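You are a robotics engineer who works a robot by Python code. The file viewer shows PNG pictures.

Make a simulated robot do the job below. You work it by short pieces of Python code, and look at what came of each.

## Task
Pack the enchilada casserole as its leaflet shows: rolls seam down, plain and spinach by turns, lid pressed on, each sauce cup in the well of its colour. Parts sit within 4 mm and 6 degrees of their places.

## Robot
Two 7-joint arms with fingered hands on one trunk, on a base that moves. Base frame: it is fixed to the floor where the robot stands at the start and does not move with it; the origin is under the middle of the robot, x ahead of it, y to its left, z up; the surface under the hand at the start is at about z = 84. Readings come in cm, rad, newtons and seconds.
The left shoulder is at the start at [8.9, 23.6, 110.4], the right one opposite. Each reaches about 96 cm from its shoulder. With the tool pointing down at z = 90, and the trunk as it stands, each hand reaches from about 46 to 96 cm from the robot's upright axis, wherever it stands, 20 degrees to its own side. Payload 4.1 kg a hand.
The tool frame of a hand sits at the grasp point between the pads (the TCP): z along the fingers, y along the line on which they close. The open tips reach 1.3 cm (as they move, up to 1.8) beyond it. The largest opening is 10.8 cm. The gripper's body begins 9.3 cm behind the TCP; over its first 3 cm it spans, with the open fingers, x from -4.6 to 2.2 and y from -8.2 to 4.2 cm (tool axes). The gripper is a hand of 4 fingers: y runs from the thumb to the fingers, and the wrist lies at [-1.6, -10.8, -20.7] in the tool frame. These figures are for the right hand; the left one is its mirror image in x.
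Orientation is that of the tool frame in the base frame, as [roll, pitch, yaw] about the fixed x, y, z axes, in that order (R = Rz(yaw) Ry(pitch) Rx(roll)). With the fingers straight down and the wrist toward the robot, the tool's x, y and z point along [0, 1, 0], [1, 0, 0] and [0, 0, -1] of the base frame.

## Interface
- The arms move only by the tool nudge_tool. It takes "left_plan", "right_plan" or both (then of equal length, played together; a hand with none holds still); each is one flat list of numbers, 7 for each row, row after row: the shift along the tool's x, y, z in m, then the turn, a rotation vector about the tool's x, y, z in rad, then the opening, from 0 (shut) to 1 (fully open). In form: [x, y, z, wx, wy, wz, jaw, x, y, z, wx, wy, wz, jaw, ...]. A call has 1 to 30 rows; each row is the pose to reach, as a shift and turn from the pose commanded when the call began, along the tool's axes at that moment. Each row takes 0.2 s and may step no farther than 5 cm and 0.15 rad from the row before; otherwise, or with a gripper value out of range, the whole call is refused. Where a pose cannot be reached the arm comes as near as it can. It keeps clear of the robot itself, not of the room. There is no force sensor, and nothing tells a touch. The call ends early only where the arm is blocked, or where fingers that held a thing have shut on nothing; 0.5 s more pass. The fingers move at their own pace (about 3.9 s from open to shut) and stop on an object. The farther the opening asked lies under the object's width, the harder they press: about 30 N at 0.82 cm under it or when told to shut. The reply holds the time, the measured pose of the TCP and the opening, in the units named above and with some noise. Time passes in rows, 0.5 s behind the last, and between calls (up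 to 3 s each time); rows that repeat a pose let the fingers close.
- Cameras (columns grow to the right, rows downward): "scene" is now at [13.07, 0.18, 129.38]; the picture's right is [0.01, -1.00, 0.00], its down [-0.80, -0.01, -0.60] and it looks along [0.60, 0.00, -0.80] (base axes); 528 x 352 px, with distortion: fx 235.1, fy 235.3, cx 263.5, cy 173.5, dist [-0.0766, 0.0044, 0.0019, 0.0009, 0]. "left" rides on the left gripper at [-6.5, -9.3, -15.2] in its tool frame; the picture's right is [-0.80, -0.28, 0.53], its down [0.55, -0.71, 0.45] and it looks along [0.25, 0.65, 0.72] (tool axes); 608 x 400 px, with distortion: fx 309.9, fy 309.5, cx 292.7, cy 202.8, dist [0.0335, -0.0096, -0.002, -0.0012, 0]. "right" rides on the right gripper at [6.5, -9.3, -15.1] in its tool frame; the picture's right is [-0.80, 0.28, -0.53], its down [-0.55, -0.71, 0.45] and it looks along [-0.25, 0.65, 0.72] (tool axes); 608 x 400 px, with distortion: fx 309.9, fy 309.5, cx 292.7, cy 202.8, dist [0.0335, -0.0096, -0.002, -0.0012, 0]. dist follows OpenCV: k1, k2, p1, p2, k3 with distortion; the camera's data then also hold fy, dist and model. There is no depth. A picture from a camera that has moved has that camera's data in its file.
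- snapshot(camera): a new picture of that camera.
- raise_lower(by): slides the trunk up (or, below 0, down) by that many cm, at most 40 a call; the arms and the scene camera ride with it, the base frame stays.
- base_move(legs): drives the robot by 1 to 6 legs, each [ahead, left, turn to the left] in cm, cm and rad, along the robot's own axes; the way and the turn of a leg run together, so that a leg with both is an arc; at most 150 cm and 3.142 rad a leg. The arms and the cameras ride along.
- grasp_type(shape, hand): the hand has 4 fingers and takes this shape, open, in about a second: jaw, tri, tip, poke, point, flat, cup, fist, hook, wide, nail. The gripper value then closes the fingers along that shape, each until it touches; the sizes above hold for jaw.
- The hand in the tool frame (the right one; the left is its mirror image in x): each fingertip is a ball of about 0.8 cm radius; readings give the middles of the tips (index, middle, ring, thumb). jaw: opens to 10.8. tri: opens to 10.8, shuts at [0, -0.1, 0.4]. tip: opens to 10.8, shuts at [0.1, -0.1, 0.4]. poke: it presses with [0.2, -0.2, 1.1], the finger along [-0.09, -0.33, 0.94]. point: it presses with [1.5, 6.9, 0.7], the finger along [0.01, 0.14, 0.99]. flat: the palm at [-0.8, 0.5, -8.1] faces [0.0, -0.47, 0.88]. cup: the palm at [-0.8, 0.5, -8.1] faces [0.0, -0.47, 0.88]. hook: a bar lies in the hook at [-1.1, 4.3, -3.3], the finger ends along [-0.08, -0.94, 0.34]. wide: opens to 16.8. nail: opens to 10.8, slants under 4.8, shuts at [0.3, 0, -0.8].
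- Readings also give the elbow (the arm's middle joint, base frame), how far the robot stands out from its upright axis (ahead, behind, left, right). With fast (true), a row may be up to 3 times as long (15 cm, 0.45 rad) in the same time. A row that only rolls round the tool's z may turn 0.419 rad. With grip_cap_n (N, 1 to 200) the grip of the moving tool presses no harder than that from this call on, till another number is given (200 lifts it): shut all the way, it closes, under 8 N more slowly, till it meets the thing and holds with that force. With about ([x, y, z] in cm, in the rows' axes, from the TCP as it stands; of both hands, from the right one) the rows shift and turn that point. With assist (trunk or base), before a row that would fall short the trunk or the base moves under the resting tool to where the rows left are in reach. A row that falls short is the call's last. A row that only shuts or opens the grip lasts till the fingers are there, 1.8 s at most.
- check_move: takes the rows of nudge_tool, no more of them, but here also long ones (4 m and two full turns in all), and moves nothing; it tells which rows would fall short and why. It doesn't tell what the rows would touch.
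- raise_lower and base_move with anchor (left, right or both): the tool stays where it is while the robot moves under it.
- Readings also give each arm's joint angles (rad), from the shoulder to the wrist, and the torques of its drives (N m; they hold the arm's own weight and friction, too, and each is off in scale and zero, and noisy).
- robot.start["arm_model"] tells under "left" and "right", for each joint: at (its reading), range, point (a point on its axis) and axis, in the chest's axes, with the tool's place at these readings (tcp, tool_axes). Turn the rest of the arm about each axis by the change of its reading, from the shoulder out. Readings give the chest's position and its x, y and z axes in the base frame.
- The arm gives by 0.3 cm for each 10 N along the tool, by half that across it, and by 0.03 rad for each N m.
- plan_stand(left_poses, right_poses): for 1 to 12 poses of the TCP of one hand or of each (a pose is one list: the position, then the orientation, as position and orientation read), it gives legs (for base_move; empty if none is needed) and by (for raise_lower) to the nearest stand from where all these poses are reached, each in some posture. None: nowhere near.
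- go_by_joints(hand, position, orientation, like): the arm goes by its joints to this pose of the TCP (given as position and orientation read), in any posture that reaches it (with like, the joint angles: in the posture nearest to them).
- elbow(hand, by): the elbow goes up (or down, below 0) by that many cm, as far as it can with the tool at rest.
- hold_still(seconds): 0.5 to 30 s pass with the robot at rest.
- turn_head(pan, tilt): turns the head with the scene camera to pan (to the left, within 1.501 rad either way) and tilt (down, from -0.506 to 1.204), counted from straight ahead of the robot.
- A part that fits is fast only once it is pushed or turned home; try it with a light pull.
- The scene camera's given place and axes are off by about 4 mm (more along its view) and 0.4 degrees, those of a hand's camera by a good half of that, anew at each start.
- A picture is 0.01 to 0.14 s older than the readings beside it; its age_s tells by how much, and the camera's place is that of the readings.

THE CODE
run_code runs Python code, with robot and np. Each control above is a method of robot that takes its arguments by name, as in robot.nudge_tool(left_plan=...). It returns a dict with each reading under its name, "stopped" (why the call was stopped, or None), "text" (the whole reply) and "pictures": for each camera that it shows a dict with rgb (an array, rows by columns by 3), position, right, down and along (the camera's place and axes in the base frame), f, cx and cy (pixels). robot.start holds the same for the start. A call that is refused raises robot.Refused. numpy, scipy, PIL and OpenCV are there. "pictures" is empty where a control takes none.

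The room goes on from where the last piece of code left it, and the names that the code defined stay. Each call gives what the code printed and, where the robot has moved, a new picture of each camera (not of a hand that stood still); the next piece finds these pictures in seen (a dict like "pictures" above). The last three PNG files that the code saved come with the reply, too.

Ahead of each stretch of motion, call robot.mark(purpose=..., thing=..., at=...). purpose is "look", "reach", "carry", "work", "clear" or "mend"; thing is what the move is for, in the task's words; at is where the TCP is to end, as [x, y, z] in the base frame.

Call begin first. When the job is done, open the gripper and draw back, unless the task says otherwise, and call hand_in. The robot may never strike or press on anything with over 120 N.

Request:
begin()

```text
The code runs in /workdir/runs/start0.
time_s: 0.0
left_position: [57.21, 35.96, 114.17]
left_orientation: [3.141, 0.0, 1.573]
left_finger_gap: 10.78
left_shape: jaw
left_fingertips: [[-0.86, 6.17, 0.39], [0.97, 6.16, 0.4], [2.83, 6.18, 0.01], [0.66, -6.15, 0.18]]
left_joint angles: [1.107, 1.422, -0.386, 2.128, 1.447, -1.698, 0.916]
left_joint torques: [13.05, 9.08, 8.06, -1.99, -1.37, 0.36, -0.18]
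left_elbow: [25.85, 57.75, 115.4]
right_position: [67.33, -12.32, 107.26]
right_orientation: [-3.139, 0.001, 1.572]
right_finger_gap: 10.79
right_shape: jaw
right_fingertips: [[0.82, 6.1, 0.38], [-0.99, 6.12, 0.36], [-2.83, 6.21, 0.02], [-0.71, -6.07, 0.19]]
right_joint angles: [1.576, 0.942, -0.969, 1.573, -1.916, 1.553, -2.215]
right_joint torques: [23.91, 5.88, 11.01, -0.52, -0.04, -0.46, 0.09]
right_elbow: [41.43, -42.52, 119.24]
trunk travel left (down, up): [-59.9, 34.1]
robot x, y, heading: [0.29, -0.07, 0.001]
stands out: [75.4, 28.9, 65.5, 50.3]
chest position: [0.42, 0.07, 109.26]
chest axes: [[1.0, 0.0, -0.0042], [0.0, 1.0, -0.0008], [0.0042, 0.0008, 1.0]]
head pan, tilt: [0.009, 0.918]
at 0 s; pictures: scene, right, left
```

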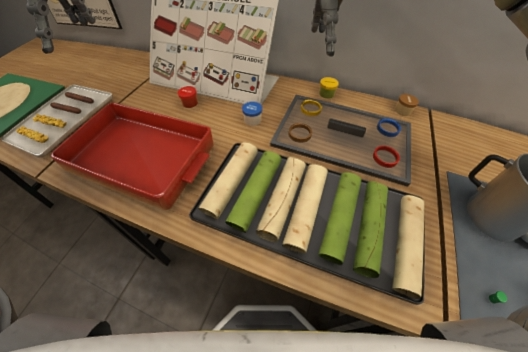

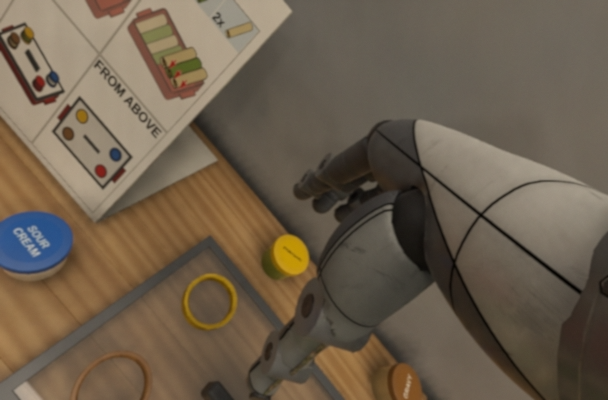

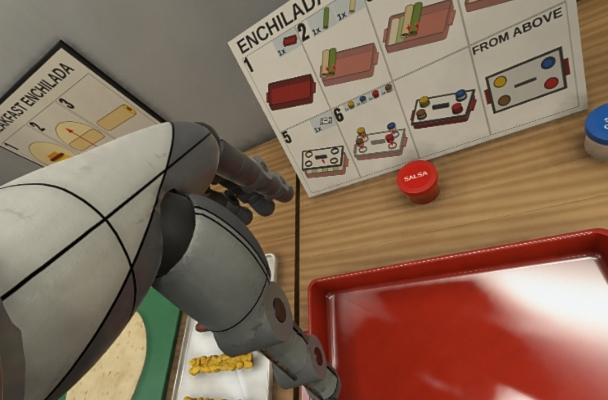

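```python
from PIL import Image
import cv2, os
print(os.getcwd())
S=robot.start
print(S.keys())
P=S['pictures']
for k,v in P.items():
    print(k,{a:(b if a!='rgb' else b.shape) for a,b in v.items()})
def save(p,name,box=None,s=3):
    im=Image.fromarray(p['rgb'])
    if box: im=im.crop(box)
    im=im.resize((int(im.width*s),int(im.height*s)),Image.BICUBIC)
    im.save(name)
save(P['scene'],'a.png',s=3)
save(P['left'],'b.png',(220,0,608,220),4)
save(P['right'],'c.png',(0,0,300,240),4)
print(S['arm_model'])
```

```text
/workdir/runs/start0
dict_keys(['stopped', 'text', 'time_s', 'left_position', 'left_orientation', 'left_finger_gap', 'left_shape', 'left_fingertips', 'left_joint angles', 'left_joint torques', 'left_elbow', 'right_position', 'right_orientation', 'right_finger_gap', 'right_shape', 'right_fingertips', 'right_joint angles', 'right_joint torques', 'right_elbow', 'trunk travel left (down, up)', 'robot x, y, heading', 'stands out', 'chest position', 'chest axes', 'head pan, tilt', 'pictures', 'arm_model'])
scene {'position': array([ 13.07,   0.18, 129.38]), 'right': array([ 8.8e-03, -1.0e+00,  8.0e-04]), 'down': array([-0.7969, -0.0075, -0.6041]), 'along': array([ 0.6041,  0.0047, -0.7969]), 'f': 235.1, 'cx': 263.5, 'cy': 173.5, 'fy': 235.3, 'dist': array([-0.0766,  0.0044,  0.0019,  0.0009,  0.    ]), 'model': 'radial', 'age_s': 0.027, 'rgb': (352, 528, 3)}
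right {'position': array([ 57.86,  -5.88, 122.48]), 'right': array([ 0.2839, -0.7972,  0.5327]), 'down': array([-0.7059, -0.5498, -0.4467]), 'along': array([ 0.649 , -0.2492, -0.7188]), 'f': 309.9, 'cx': 292.7, 'cy': 202.8, 'fy': 309.5, 'dist': array([ 0.0335, -0.0096, -0.002 , -0.0012,  0.    ]), 'model': 'radial', 'age_s': 0.022, 'rgb': (400, 608, 3)}
left {'position': array([ 47.78,  29.54, 129.15]), 'right': array([-0.2829, -0.7982, -0.5319]), 'down': array([-0.7063,  0.5486, -0.4475]), 'along': array([ 0.649 ,  0.2491, -0.7189]), 'f': 309.9, 'cx': 292.7, 'cy': 202.8, 'fy': 309.5, 'dist': array([ 0.0335, -0.0096, -0.002 , -0.0012,  0.    ]), 'model': 'radial', 'age_s': 0.05, 'rgb': (400, 608, 3)}
{'left': {'at': [1.10654, 1.42244, -0.38502, 2.12825, 1.44758, -1.69821, 0.91682], 'range': [[-1.15192, 2.96706], [-0.40143, 2.56563], [-2.56563, 2.56563], [0.03491, 2.51327], [-2.86234, 2.86234], [-2.00713, 2.00713], [-3.00197, 3.00197]], 'point': [[6.55, 16.47, 0.07], [8.48, 23.48, 1.23], [12.93, 34.02, 2.19], [25.57, 57.51, 6.32], [32.05, 51.05, 12.47], [45.17, 37.32, 26.09], [48.52, 37.32, 21.72]], 'axis': [[0.0012, -0.9551, -0.2963], [0.4442, -0.265, 0.8558], [-0.3873, -0.9182, -0.0832], [0.5819, -0.1734, -0.7946], [-0.4019, 0.788, -0.4663], [-0.6302, -0.6075, -0.4835], [-0.6079, -0.0015, 0.794]], 'slides': [False, False, False, False, False, False, False], 'tcp': [56.15, 35.73, 5.47], 'tool_axes': [[-0.0001, 1.0, 0.0018], [1.0, 0.0001, 0.0076], [0.0076, 0.0018, -1.0]]}, 'right': {'at': [1.57656, 0.94213, -0.96866, 1.57254, -1.91707, 1.55264, -2.21465], 'range': [[-1.15192, 2.96706], [-0.40143, 2.56563], [-2.56563, 2.56563], [0.03491, 2.51327], [-2.86234, 2.86234], [-2.00713, 2.00713], [-3.00197, 3.00197]], 'point': [[6.55, -16.66, 0.04], [8.71, -23.37, 2.14], [17.9, -29.93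, 4.25], [40.88, -42.72, 10.3], [48.56, -36.07, 14.59], [55.36, -14.21, 19.31], [58.7, -14.2, 14.94]], 'axis': [[-0.0012, -0.9556, 0.2947], [0.0097, -0.2947, -0.9555], [0.8, -0.571, 0.1843], [-0.3478, -0.1911, 0.9179], [0.4875, 0.7994, 0.3511], [-0.6353, 0.6006, -0.4855], [0.6077, 0.0009, -0.7942]], 'slides': [False, False, False, False, False, False, False], 'tcp': [66.34, -12.57, -1.3], 'tool_axes': [[-0.0002, 1.0, 0.0009], [1.0, 0.0002, 0.0074], [0.0074, 0.0009, -1.0]]}}
at 0 s; pictures: a.png, b.png, c.png
```

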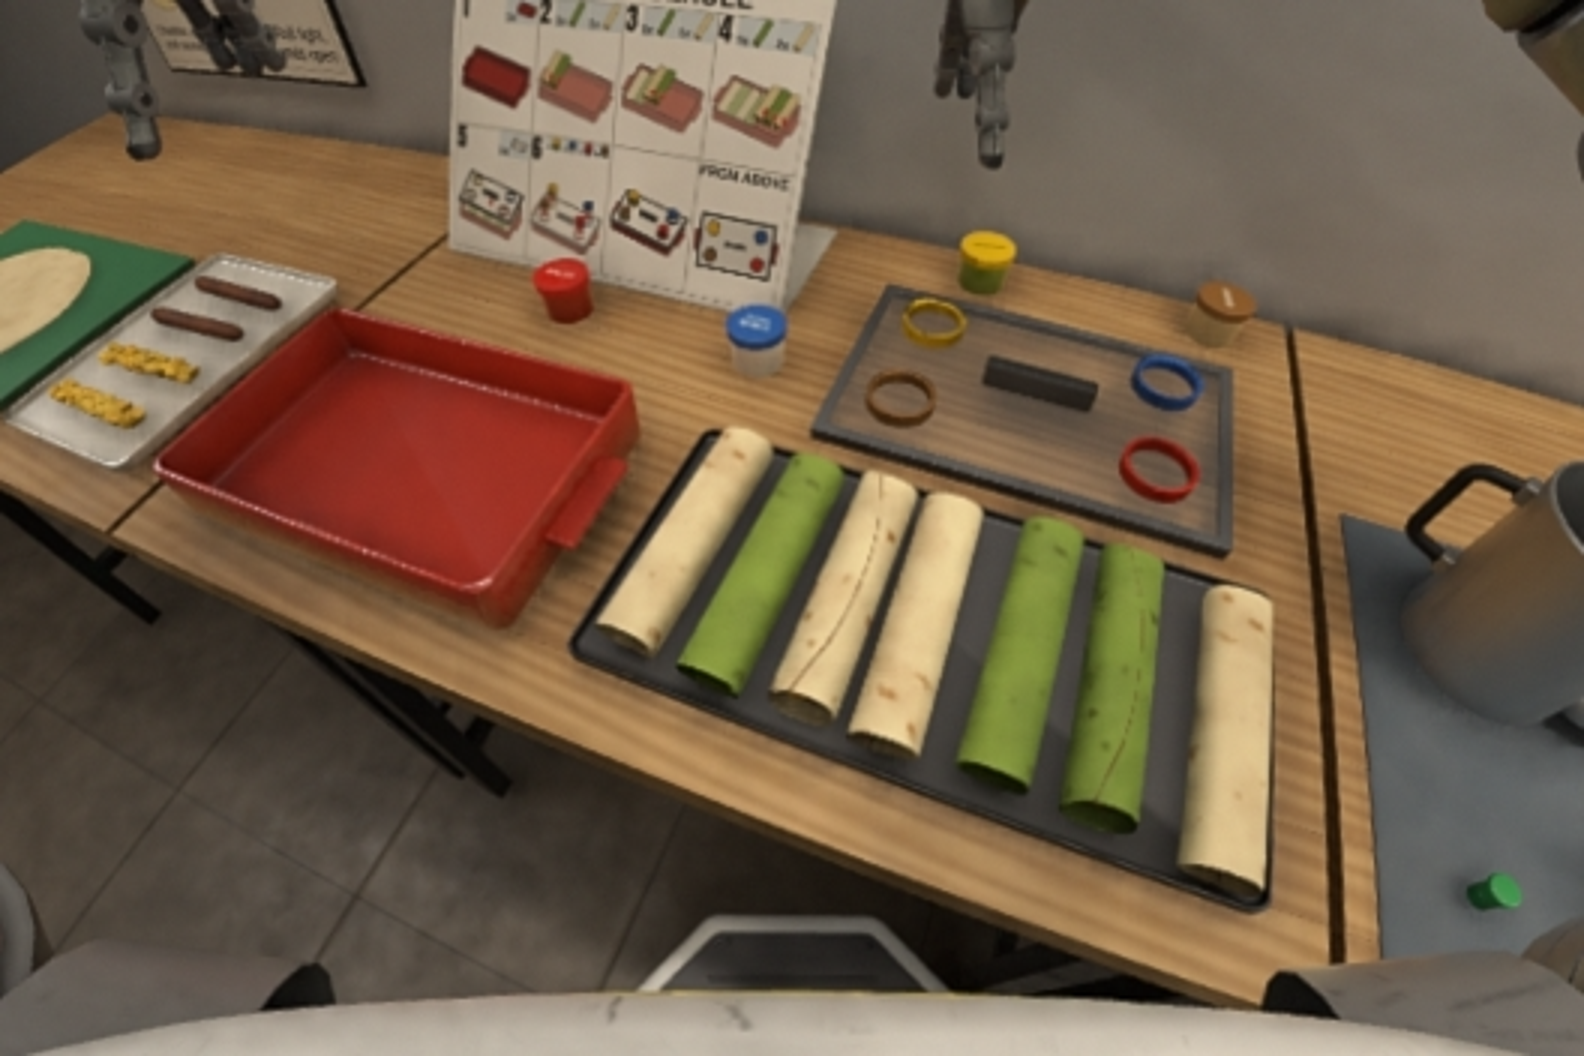

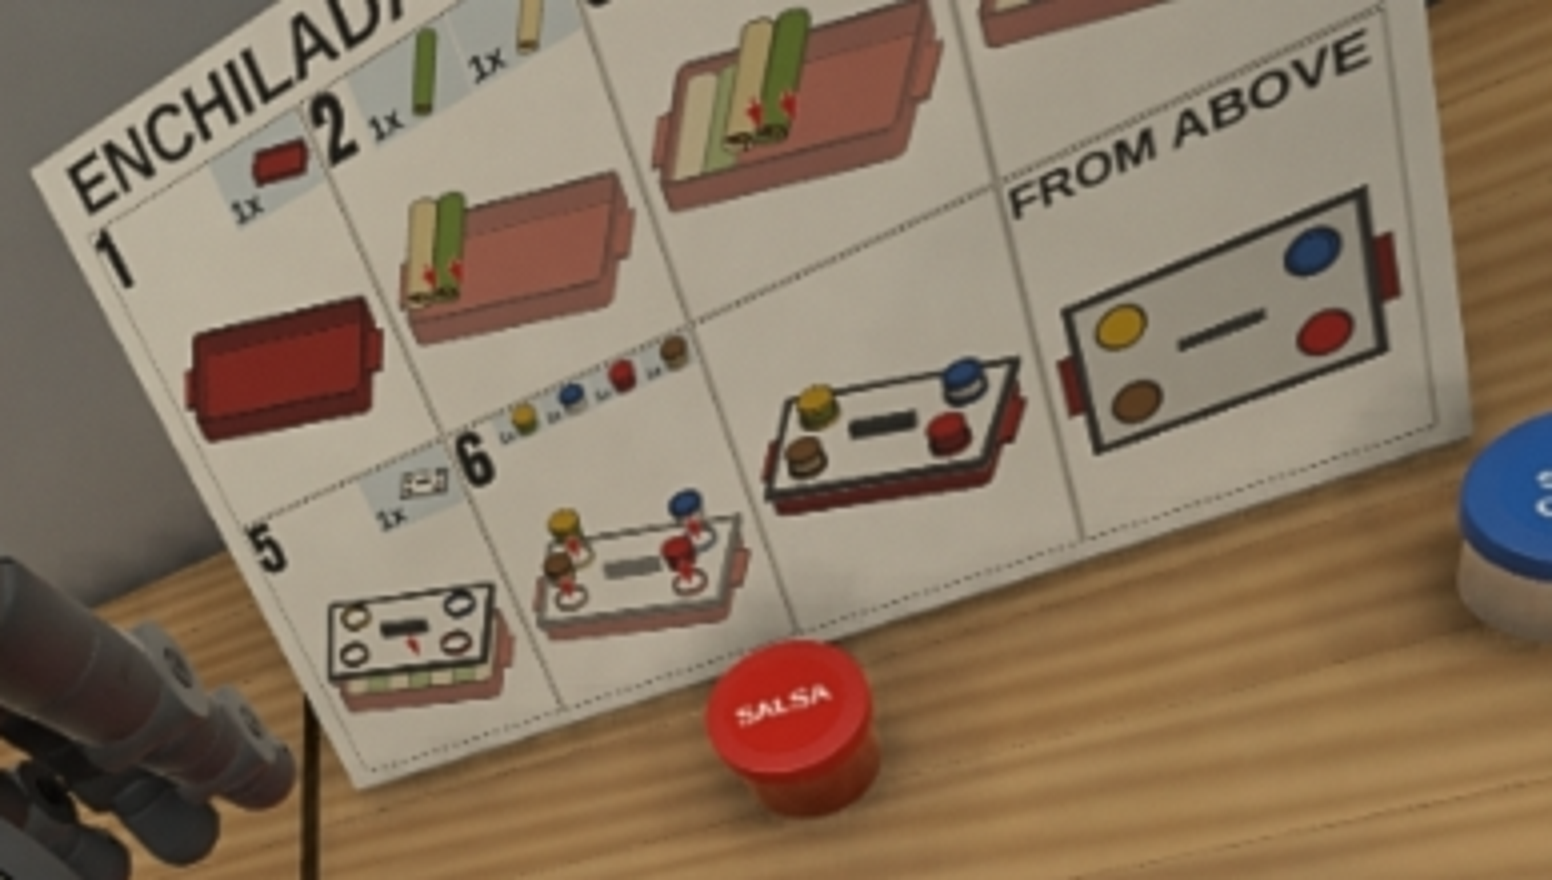

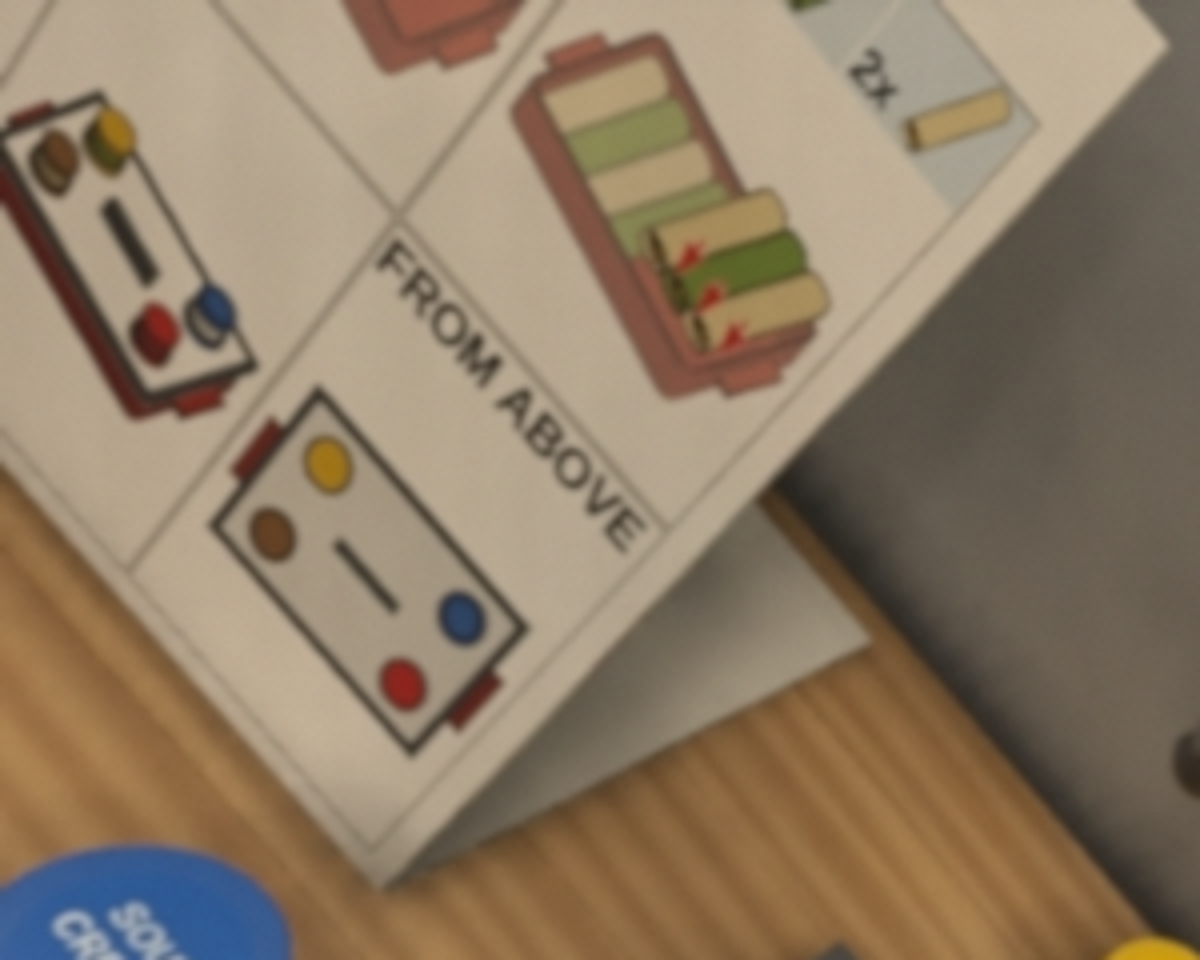

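```python
from scipy.spatial.transform import Rotation as Rot
from scipy.optimize import least_squares
def snap(cam,n=6):
    ps=[robot.snapshot(camera=cam)['pictures'][cam] for i in range(n)]
    p=dict(ps[0]); 
    p['rgb']=np.clip(np.mean([q['rgb'].astype(float) for q in ps],0)+.5,0,255).astype(np.uint8)
    for k in ['position','right','down','along']:
        p[k]=np.mean([q[k] for q in ps],0)
    return p
def Kof(p): return np.array([[p['f'],0,p['cx']],[0,p['fy'],p['cy']],[0,0,1.]])
def Rof(p):
    R=np.array([p['right'],p['down'],p['along']]); u,s,v=np.linalg.svd(R); return u@v
def ray(p,uv):
    n=cv2.undistortPointsIter(np.array(uv,float).reshape(-1,1,2),Kof(p),np.array(p['dist'],float),None,None,(3,50,1e-9)).reshape(-1,2)
    d=np.c_[n,np.ones(len(n))]@Rof(p)
    return d/np.linalg.norm(d,axis=1)[:,None]
def onz(p,uv,z):
    d=ray(p,uv); t=(z-p['position'][2])/d[:,2]
    return np.squeeze(p['position']+d*t[:,None])
def proj(p,X):
    X=np.array(X,float).reshape(-1,3); c=(X-p['position'])@Rof(p).T
    x=c[:,0]/c[:,2]; y=c[:,1]/c[:,2]; r2=x*x+y*y; k1,k2,p1,p2,k3=p['dist']
    f=1+k1*r2+k2*r2**2+k3*r2**3
    xd=x*f+2*p1*x*y+p2*(r2+2*x*x); yd=y*f+p1*(r2+2*y*y)+2*p2*x*y
    out=np.c_[p['f']*xd+p['cx'],p['fy']*yd+p['cy']]
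    out[(c[:,2]<=0.1)|(r2>4)]=-1e4
    return out
def tri(obs):
    A=np.zeros((3,3));b=np.zeros(3)
    for p,uv in obs:
        d=ray(p,uv)[0]; M=np.eye(3)-np.outer(d,d); A+=M;b+=M@p['position']
    X=np.linalg.solve(A,b)
    return X,[np.round(proj(p,X)[0]-uv,1) for p,uv in obs]
t0=robot.snapshot(camera='scene'); print(t0['text'])
sc0=snap('scene',10); l0=snap('left',6); r0=snap('right',6)
save(sc0,'a.png',(180,130,440,310),6)
save(sc0,'b.png',(40,70,230,220),8)
save(sc0,'c.png',(230,65,430,195),8)
```

```text
taken
at 0 s; pictures: a.png, b.png, c.png
```

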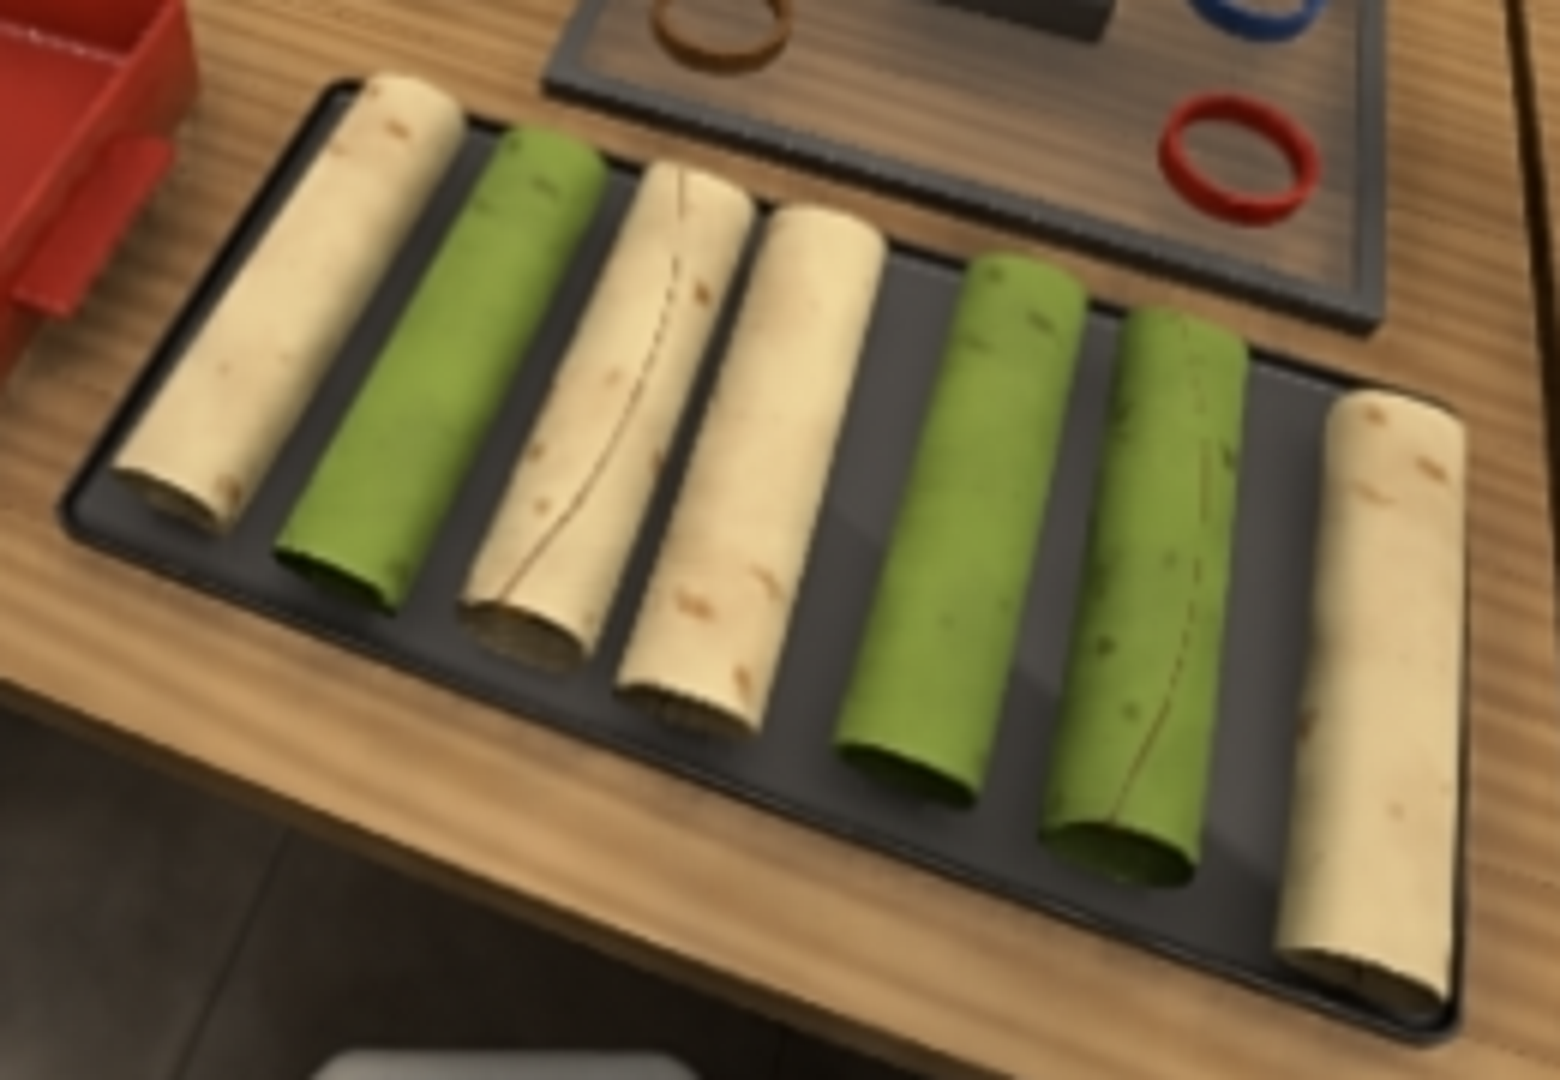

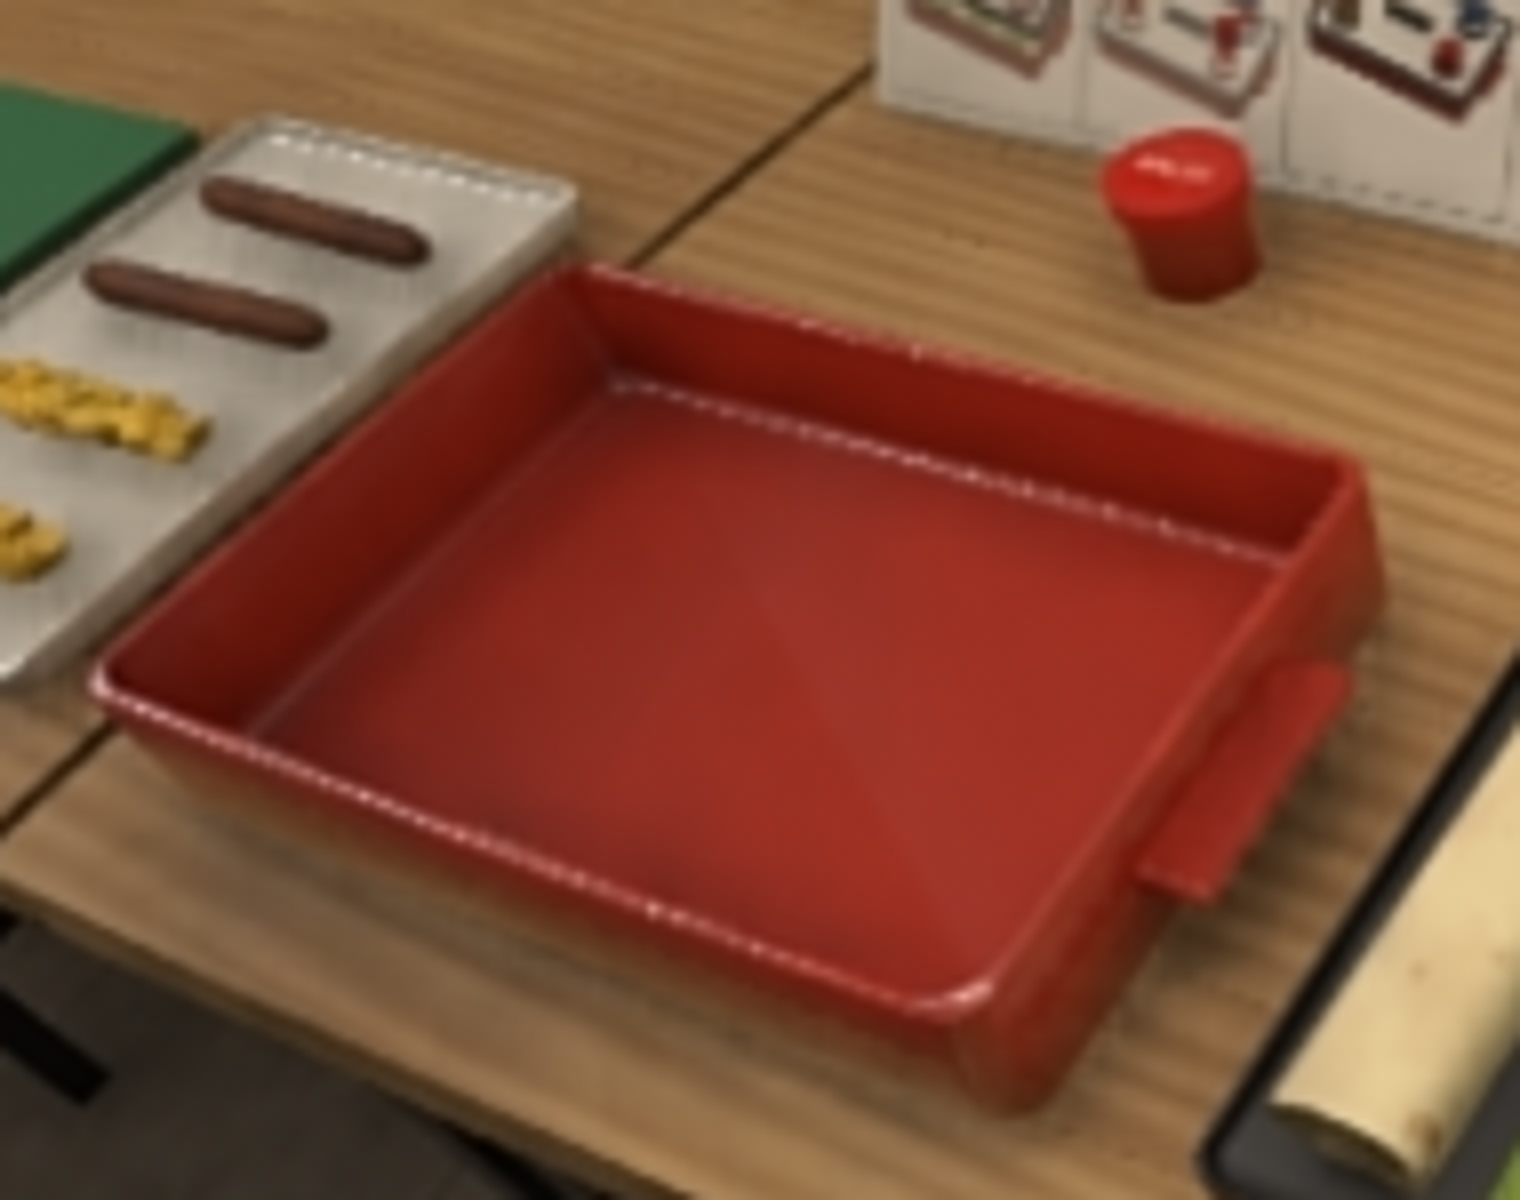

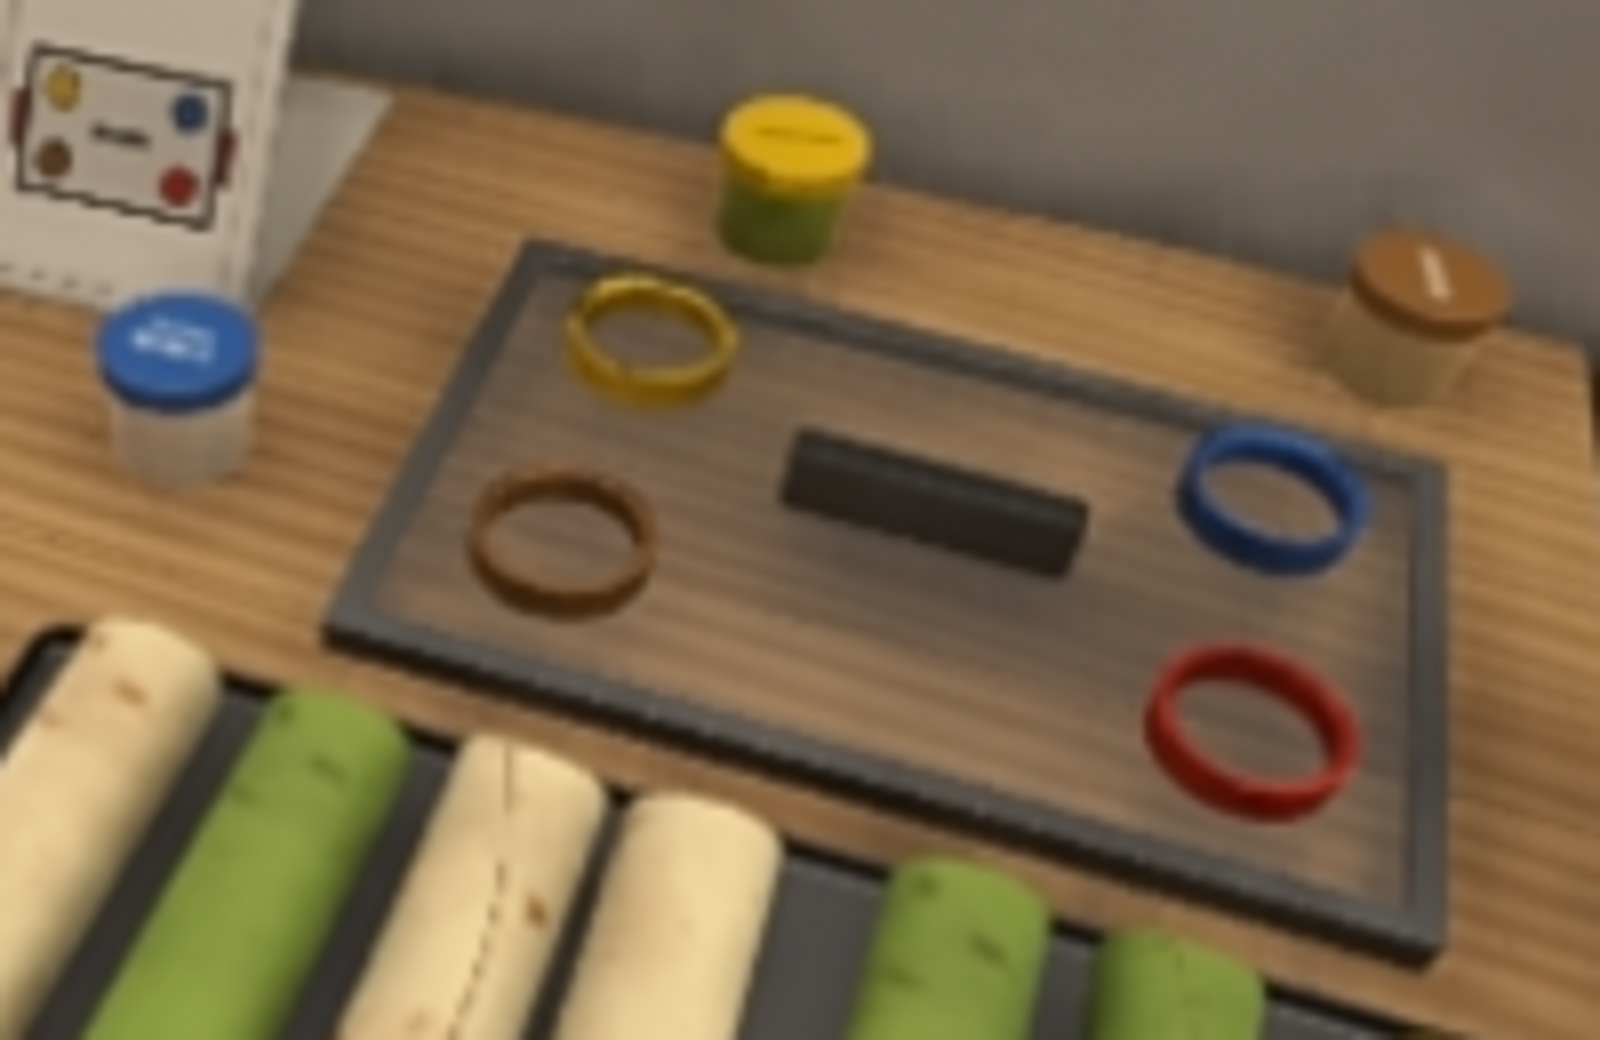

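```python
def U(x,y,box=(0,0),s=1): return np.array([(x+.5)/s-.5+box[0],(y+.5)/s-.5+box[1]])
np.set_printoptions(precision=2,suppress=True,linewidth=150)
# leaflet lower-left corner
print('LL',tri([(sc0,U(880,102,(40,70),8)),(l0,U(358,788,(220,0),4))]))
print('LR',tri([(sc0,U(783,312,(0,0),3)),(l0,U(1472,435,(220,0),4)),(r0,U(385,886,(0,0),4))]))
print('foot',tri([(sc0,U(393,93,(230,65),8)),(r0,U(870,640,(0,0),4))]))
print('salsa',tri([(sc0,U(1177,170,(40,70),8)),(l0,U(788,703,(220,0),4))]))
print('blue',tri([(sc0,U(177,343,(230,65),8)),(r0,(33,241))]))
print('yel',tri([(sc0,U(796,135,(230,65),8)),(r0,(290.5,254))]))
print('yel ring',tri([(sc0,U(652,333,(230,65),8)),(r0,(210,300))]))
print('dish FL',tri([(sc0,U(572,262,(40,70),8)),(l0,(311,281))]))
def ortho(p,z,xr,yr,res=0.1,ang=0,org=(0,0)):
    xs=np.arange(xr[1],xr[0],-res); ys=np.arange(yr[1],yr[0],-res)
    X,Y=np.meshgrid(xs,ys,indexing='ij')
    c,s=np.cos(ang),np.sin(ang)
    uv=proj(p,np.c_[org[0]+c*X.ravel()-s*Y.ravel(),org[1]+s*X.ravel()+c*Y.ravel(),np.full(X.size,z)]).reshape(X.shape+(2,)).astype(np.float32)
    return cv2.remap(p['rgb'],uv[...,0],uv[...,1],cv2.INTER_CUBIC)
def grid(im,xr,yr,res,step=5):
    im=im.copy(); ov=im.copy()
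    for x in np.arange(np.ceil(xr[0]/step)*step,xr[1],step):
        r=int(round((xr[1]-x)/res)); cv2.line(ov,(0,r),(im.shape[1],r),(0,255,255),1); cv2.putText(im,'%g'%x,(2,r-2),0,0.45,(255,255,0),1);cv2.putText(ov,'%g'%x,(2,r-2),0,0.45,(255,255,0),1)
    for y in np.arange(np.ceil(yr[0]/step)*step,yr[1],step):
        c=int(round((yr[1]-y)/res)); cv2.line(ov,(c,0),(c,im.shape[0]),(0,255,255),1); cv2.putText(im,'%g'%y,(c+2,12),0,0.45,(255,255,0),1);cv2.putText(ov,'%g'%y,(c+2,12),0,0.45,(255,255,0),1)
    return cv2.addWeighted(im,0.65,ov,0.35,0)
xr=(10,100);yr=(-55,70)
Image.fromarray(grid(ortho(sc0,84,xr,yr,0.08),xr,yr,0.08)).save('a.png')
save(l0,'b.png',s=2.5); save(r0,'c.png',s=2.5)
```

```text
LL (array([86.88, 41.22, 84.76]), [array([-0.3,  0.3]), array([ 0.2, -0.8])])
LR (array([72.81,  1.86, 84.87]), [array([-1. ,  2.2]), array([ 1.5, -6.5]), array([-1.4, -0.7])])
foot (array([90.65, -4.73, 84.51]), [array([0.4, 0.1]), array([-0.7, -0.7])])
salsa (array([75.04, 24.13, 88.73]), [array([-0.3,  0.4]), array([ 0.2, -1. ])])
blue (array([67.16,  3.78, 88.48]), [array([0.6, 0.2]), array([-1.6, -1.3])])
yel (array([ 80.03, -19.85,  89.17]), [array([ 0.1, -0. ]), array([-0.1, -0.1])])
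yel ring (array([ 70.49, -13.38,  86.68]), [array([ 0., -0.]), array([-0., -0.])])
dish FL (array([68.47, 44.94, 89.92]), [array([-0.3,  0.1]), array([ 0.3, -0.6])])
at 0 s; pictures: a.png, b.png, c.png
```

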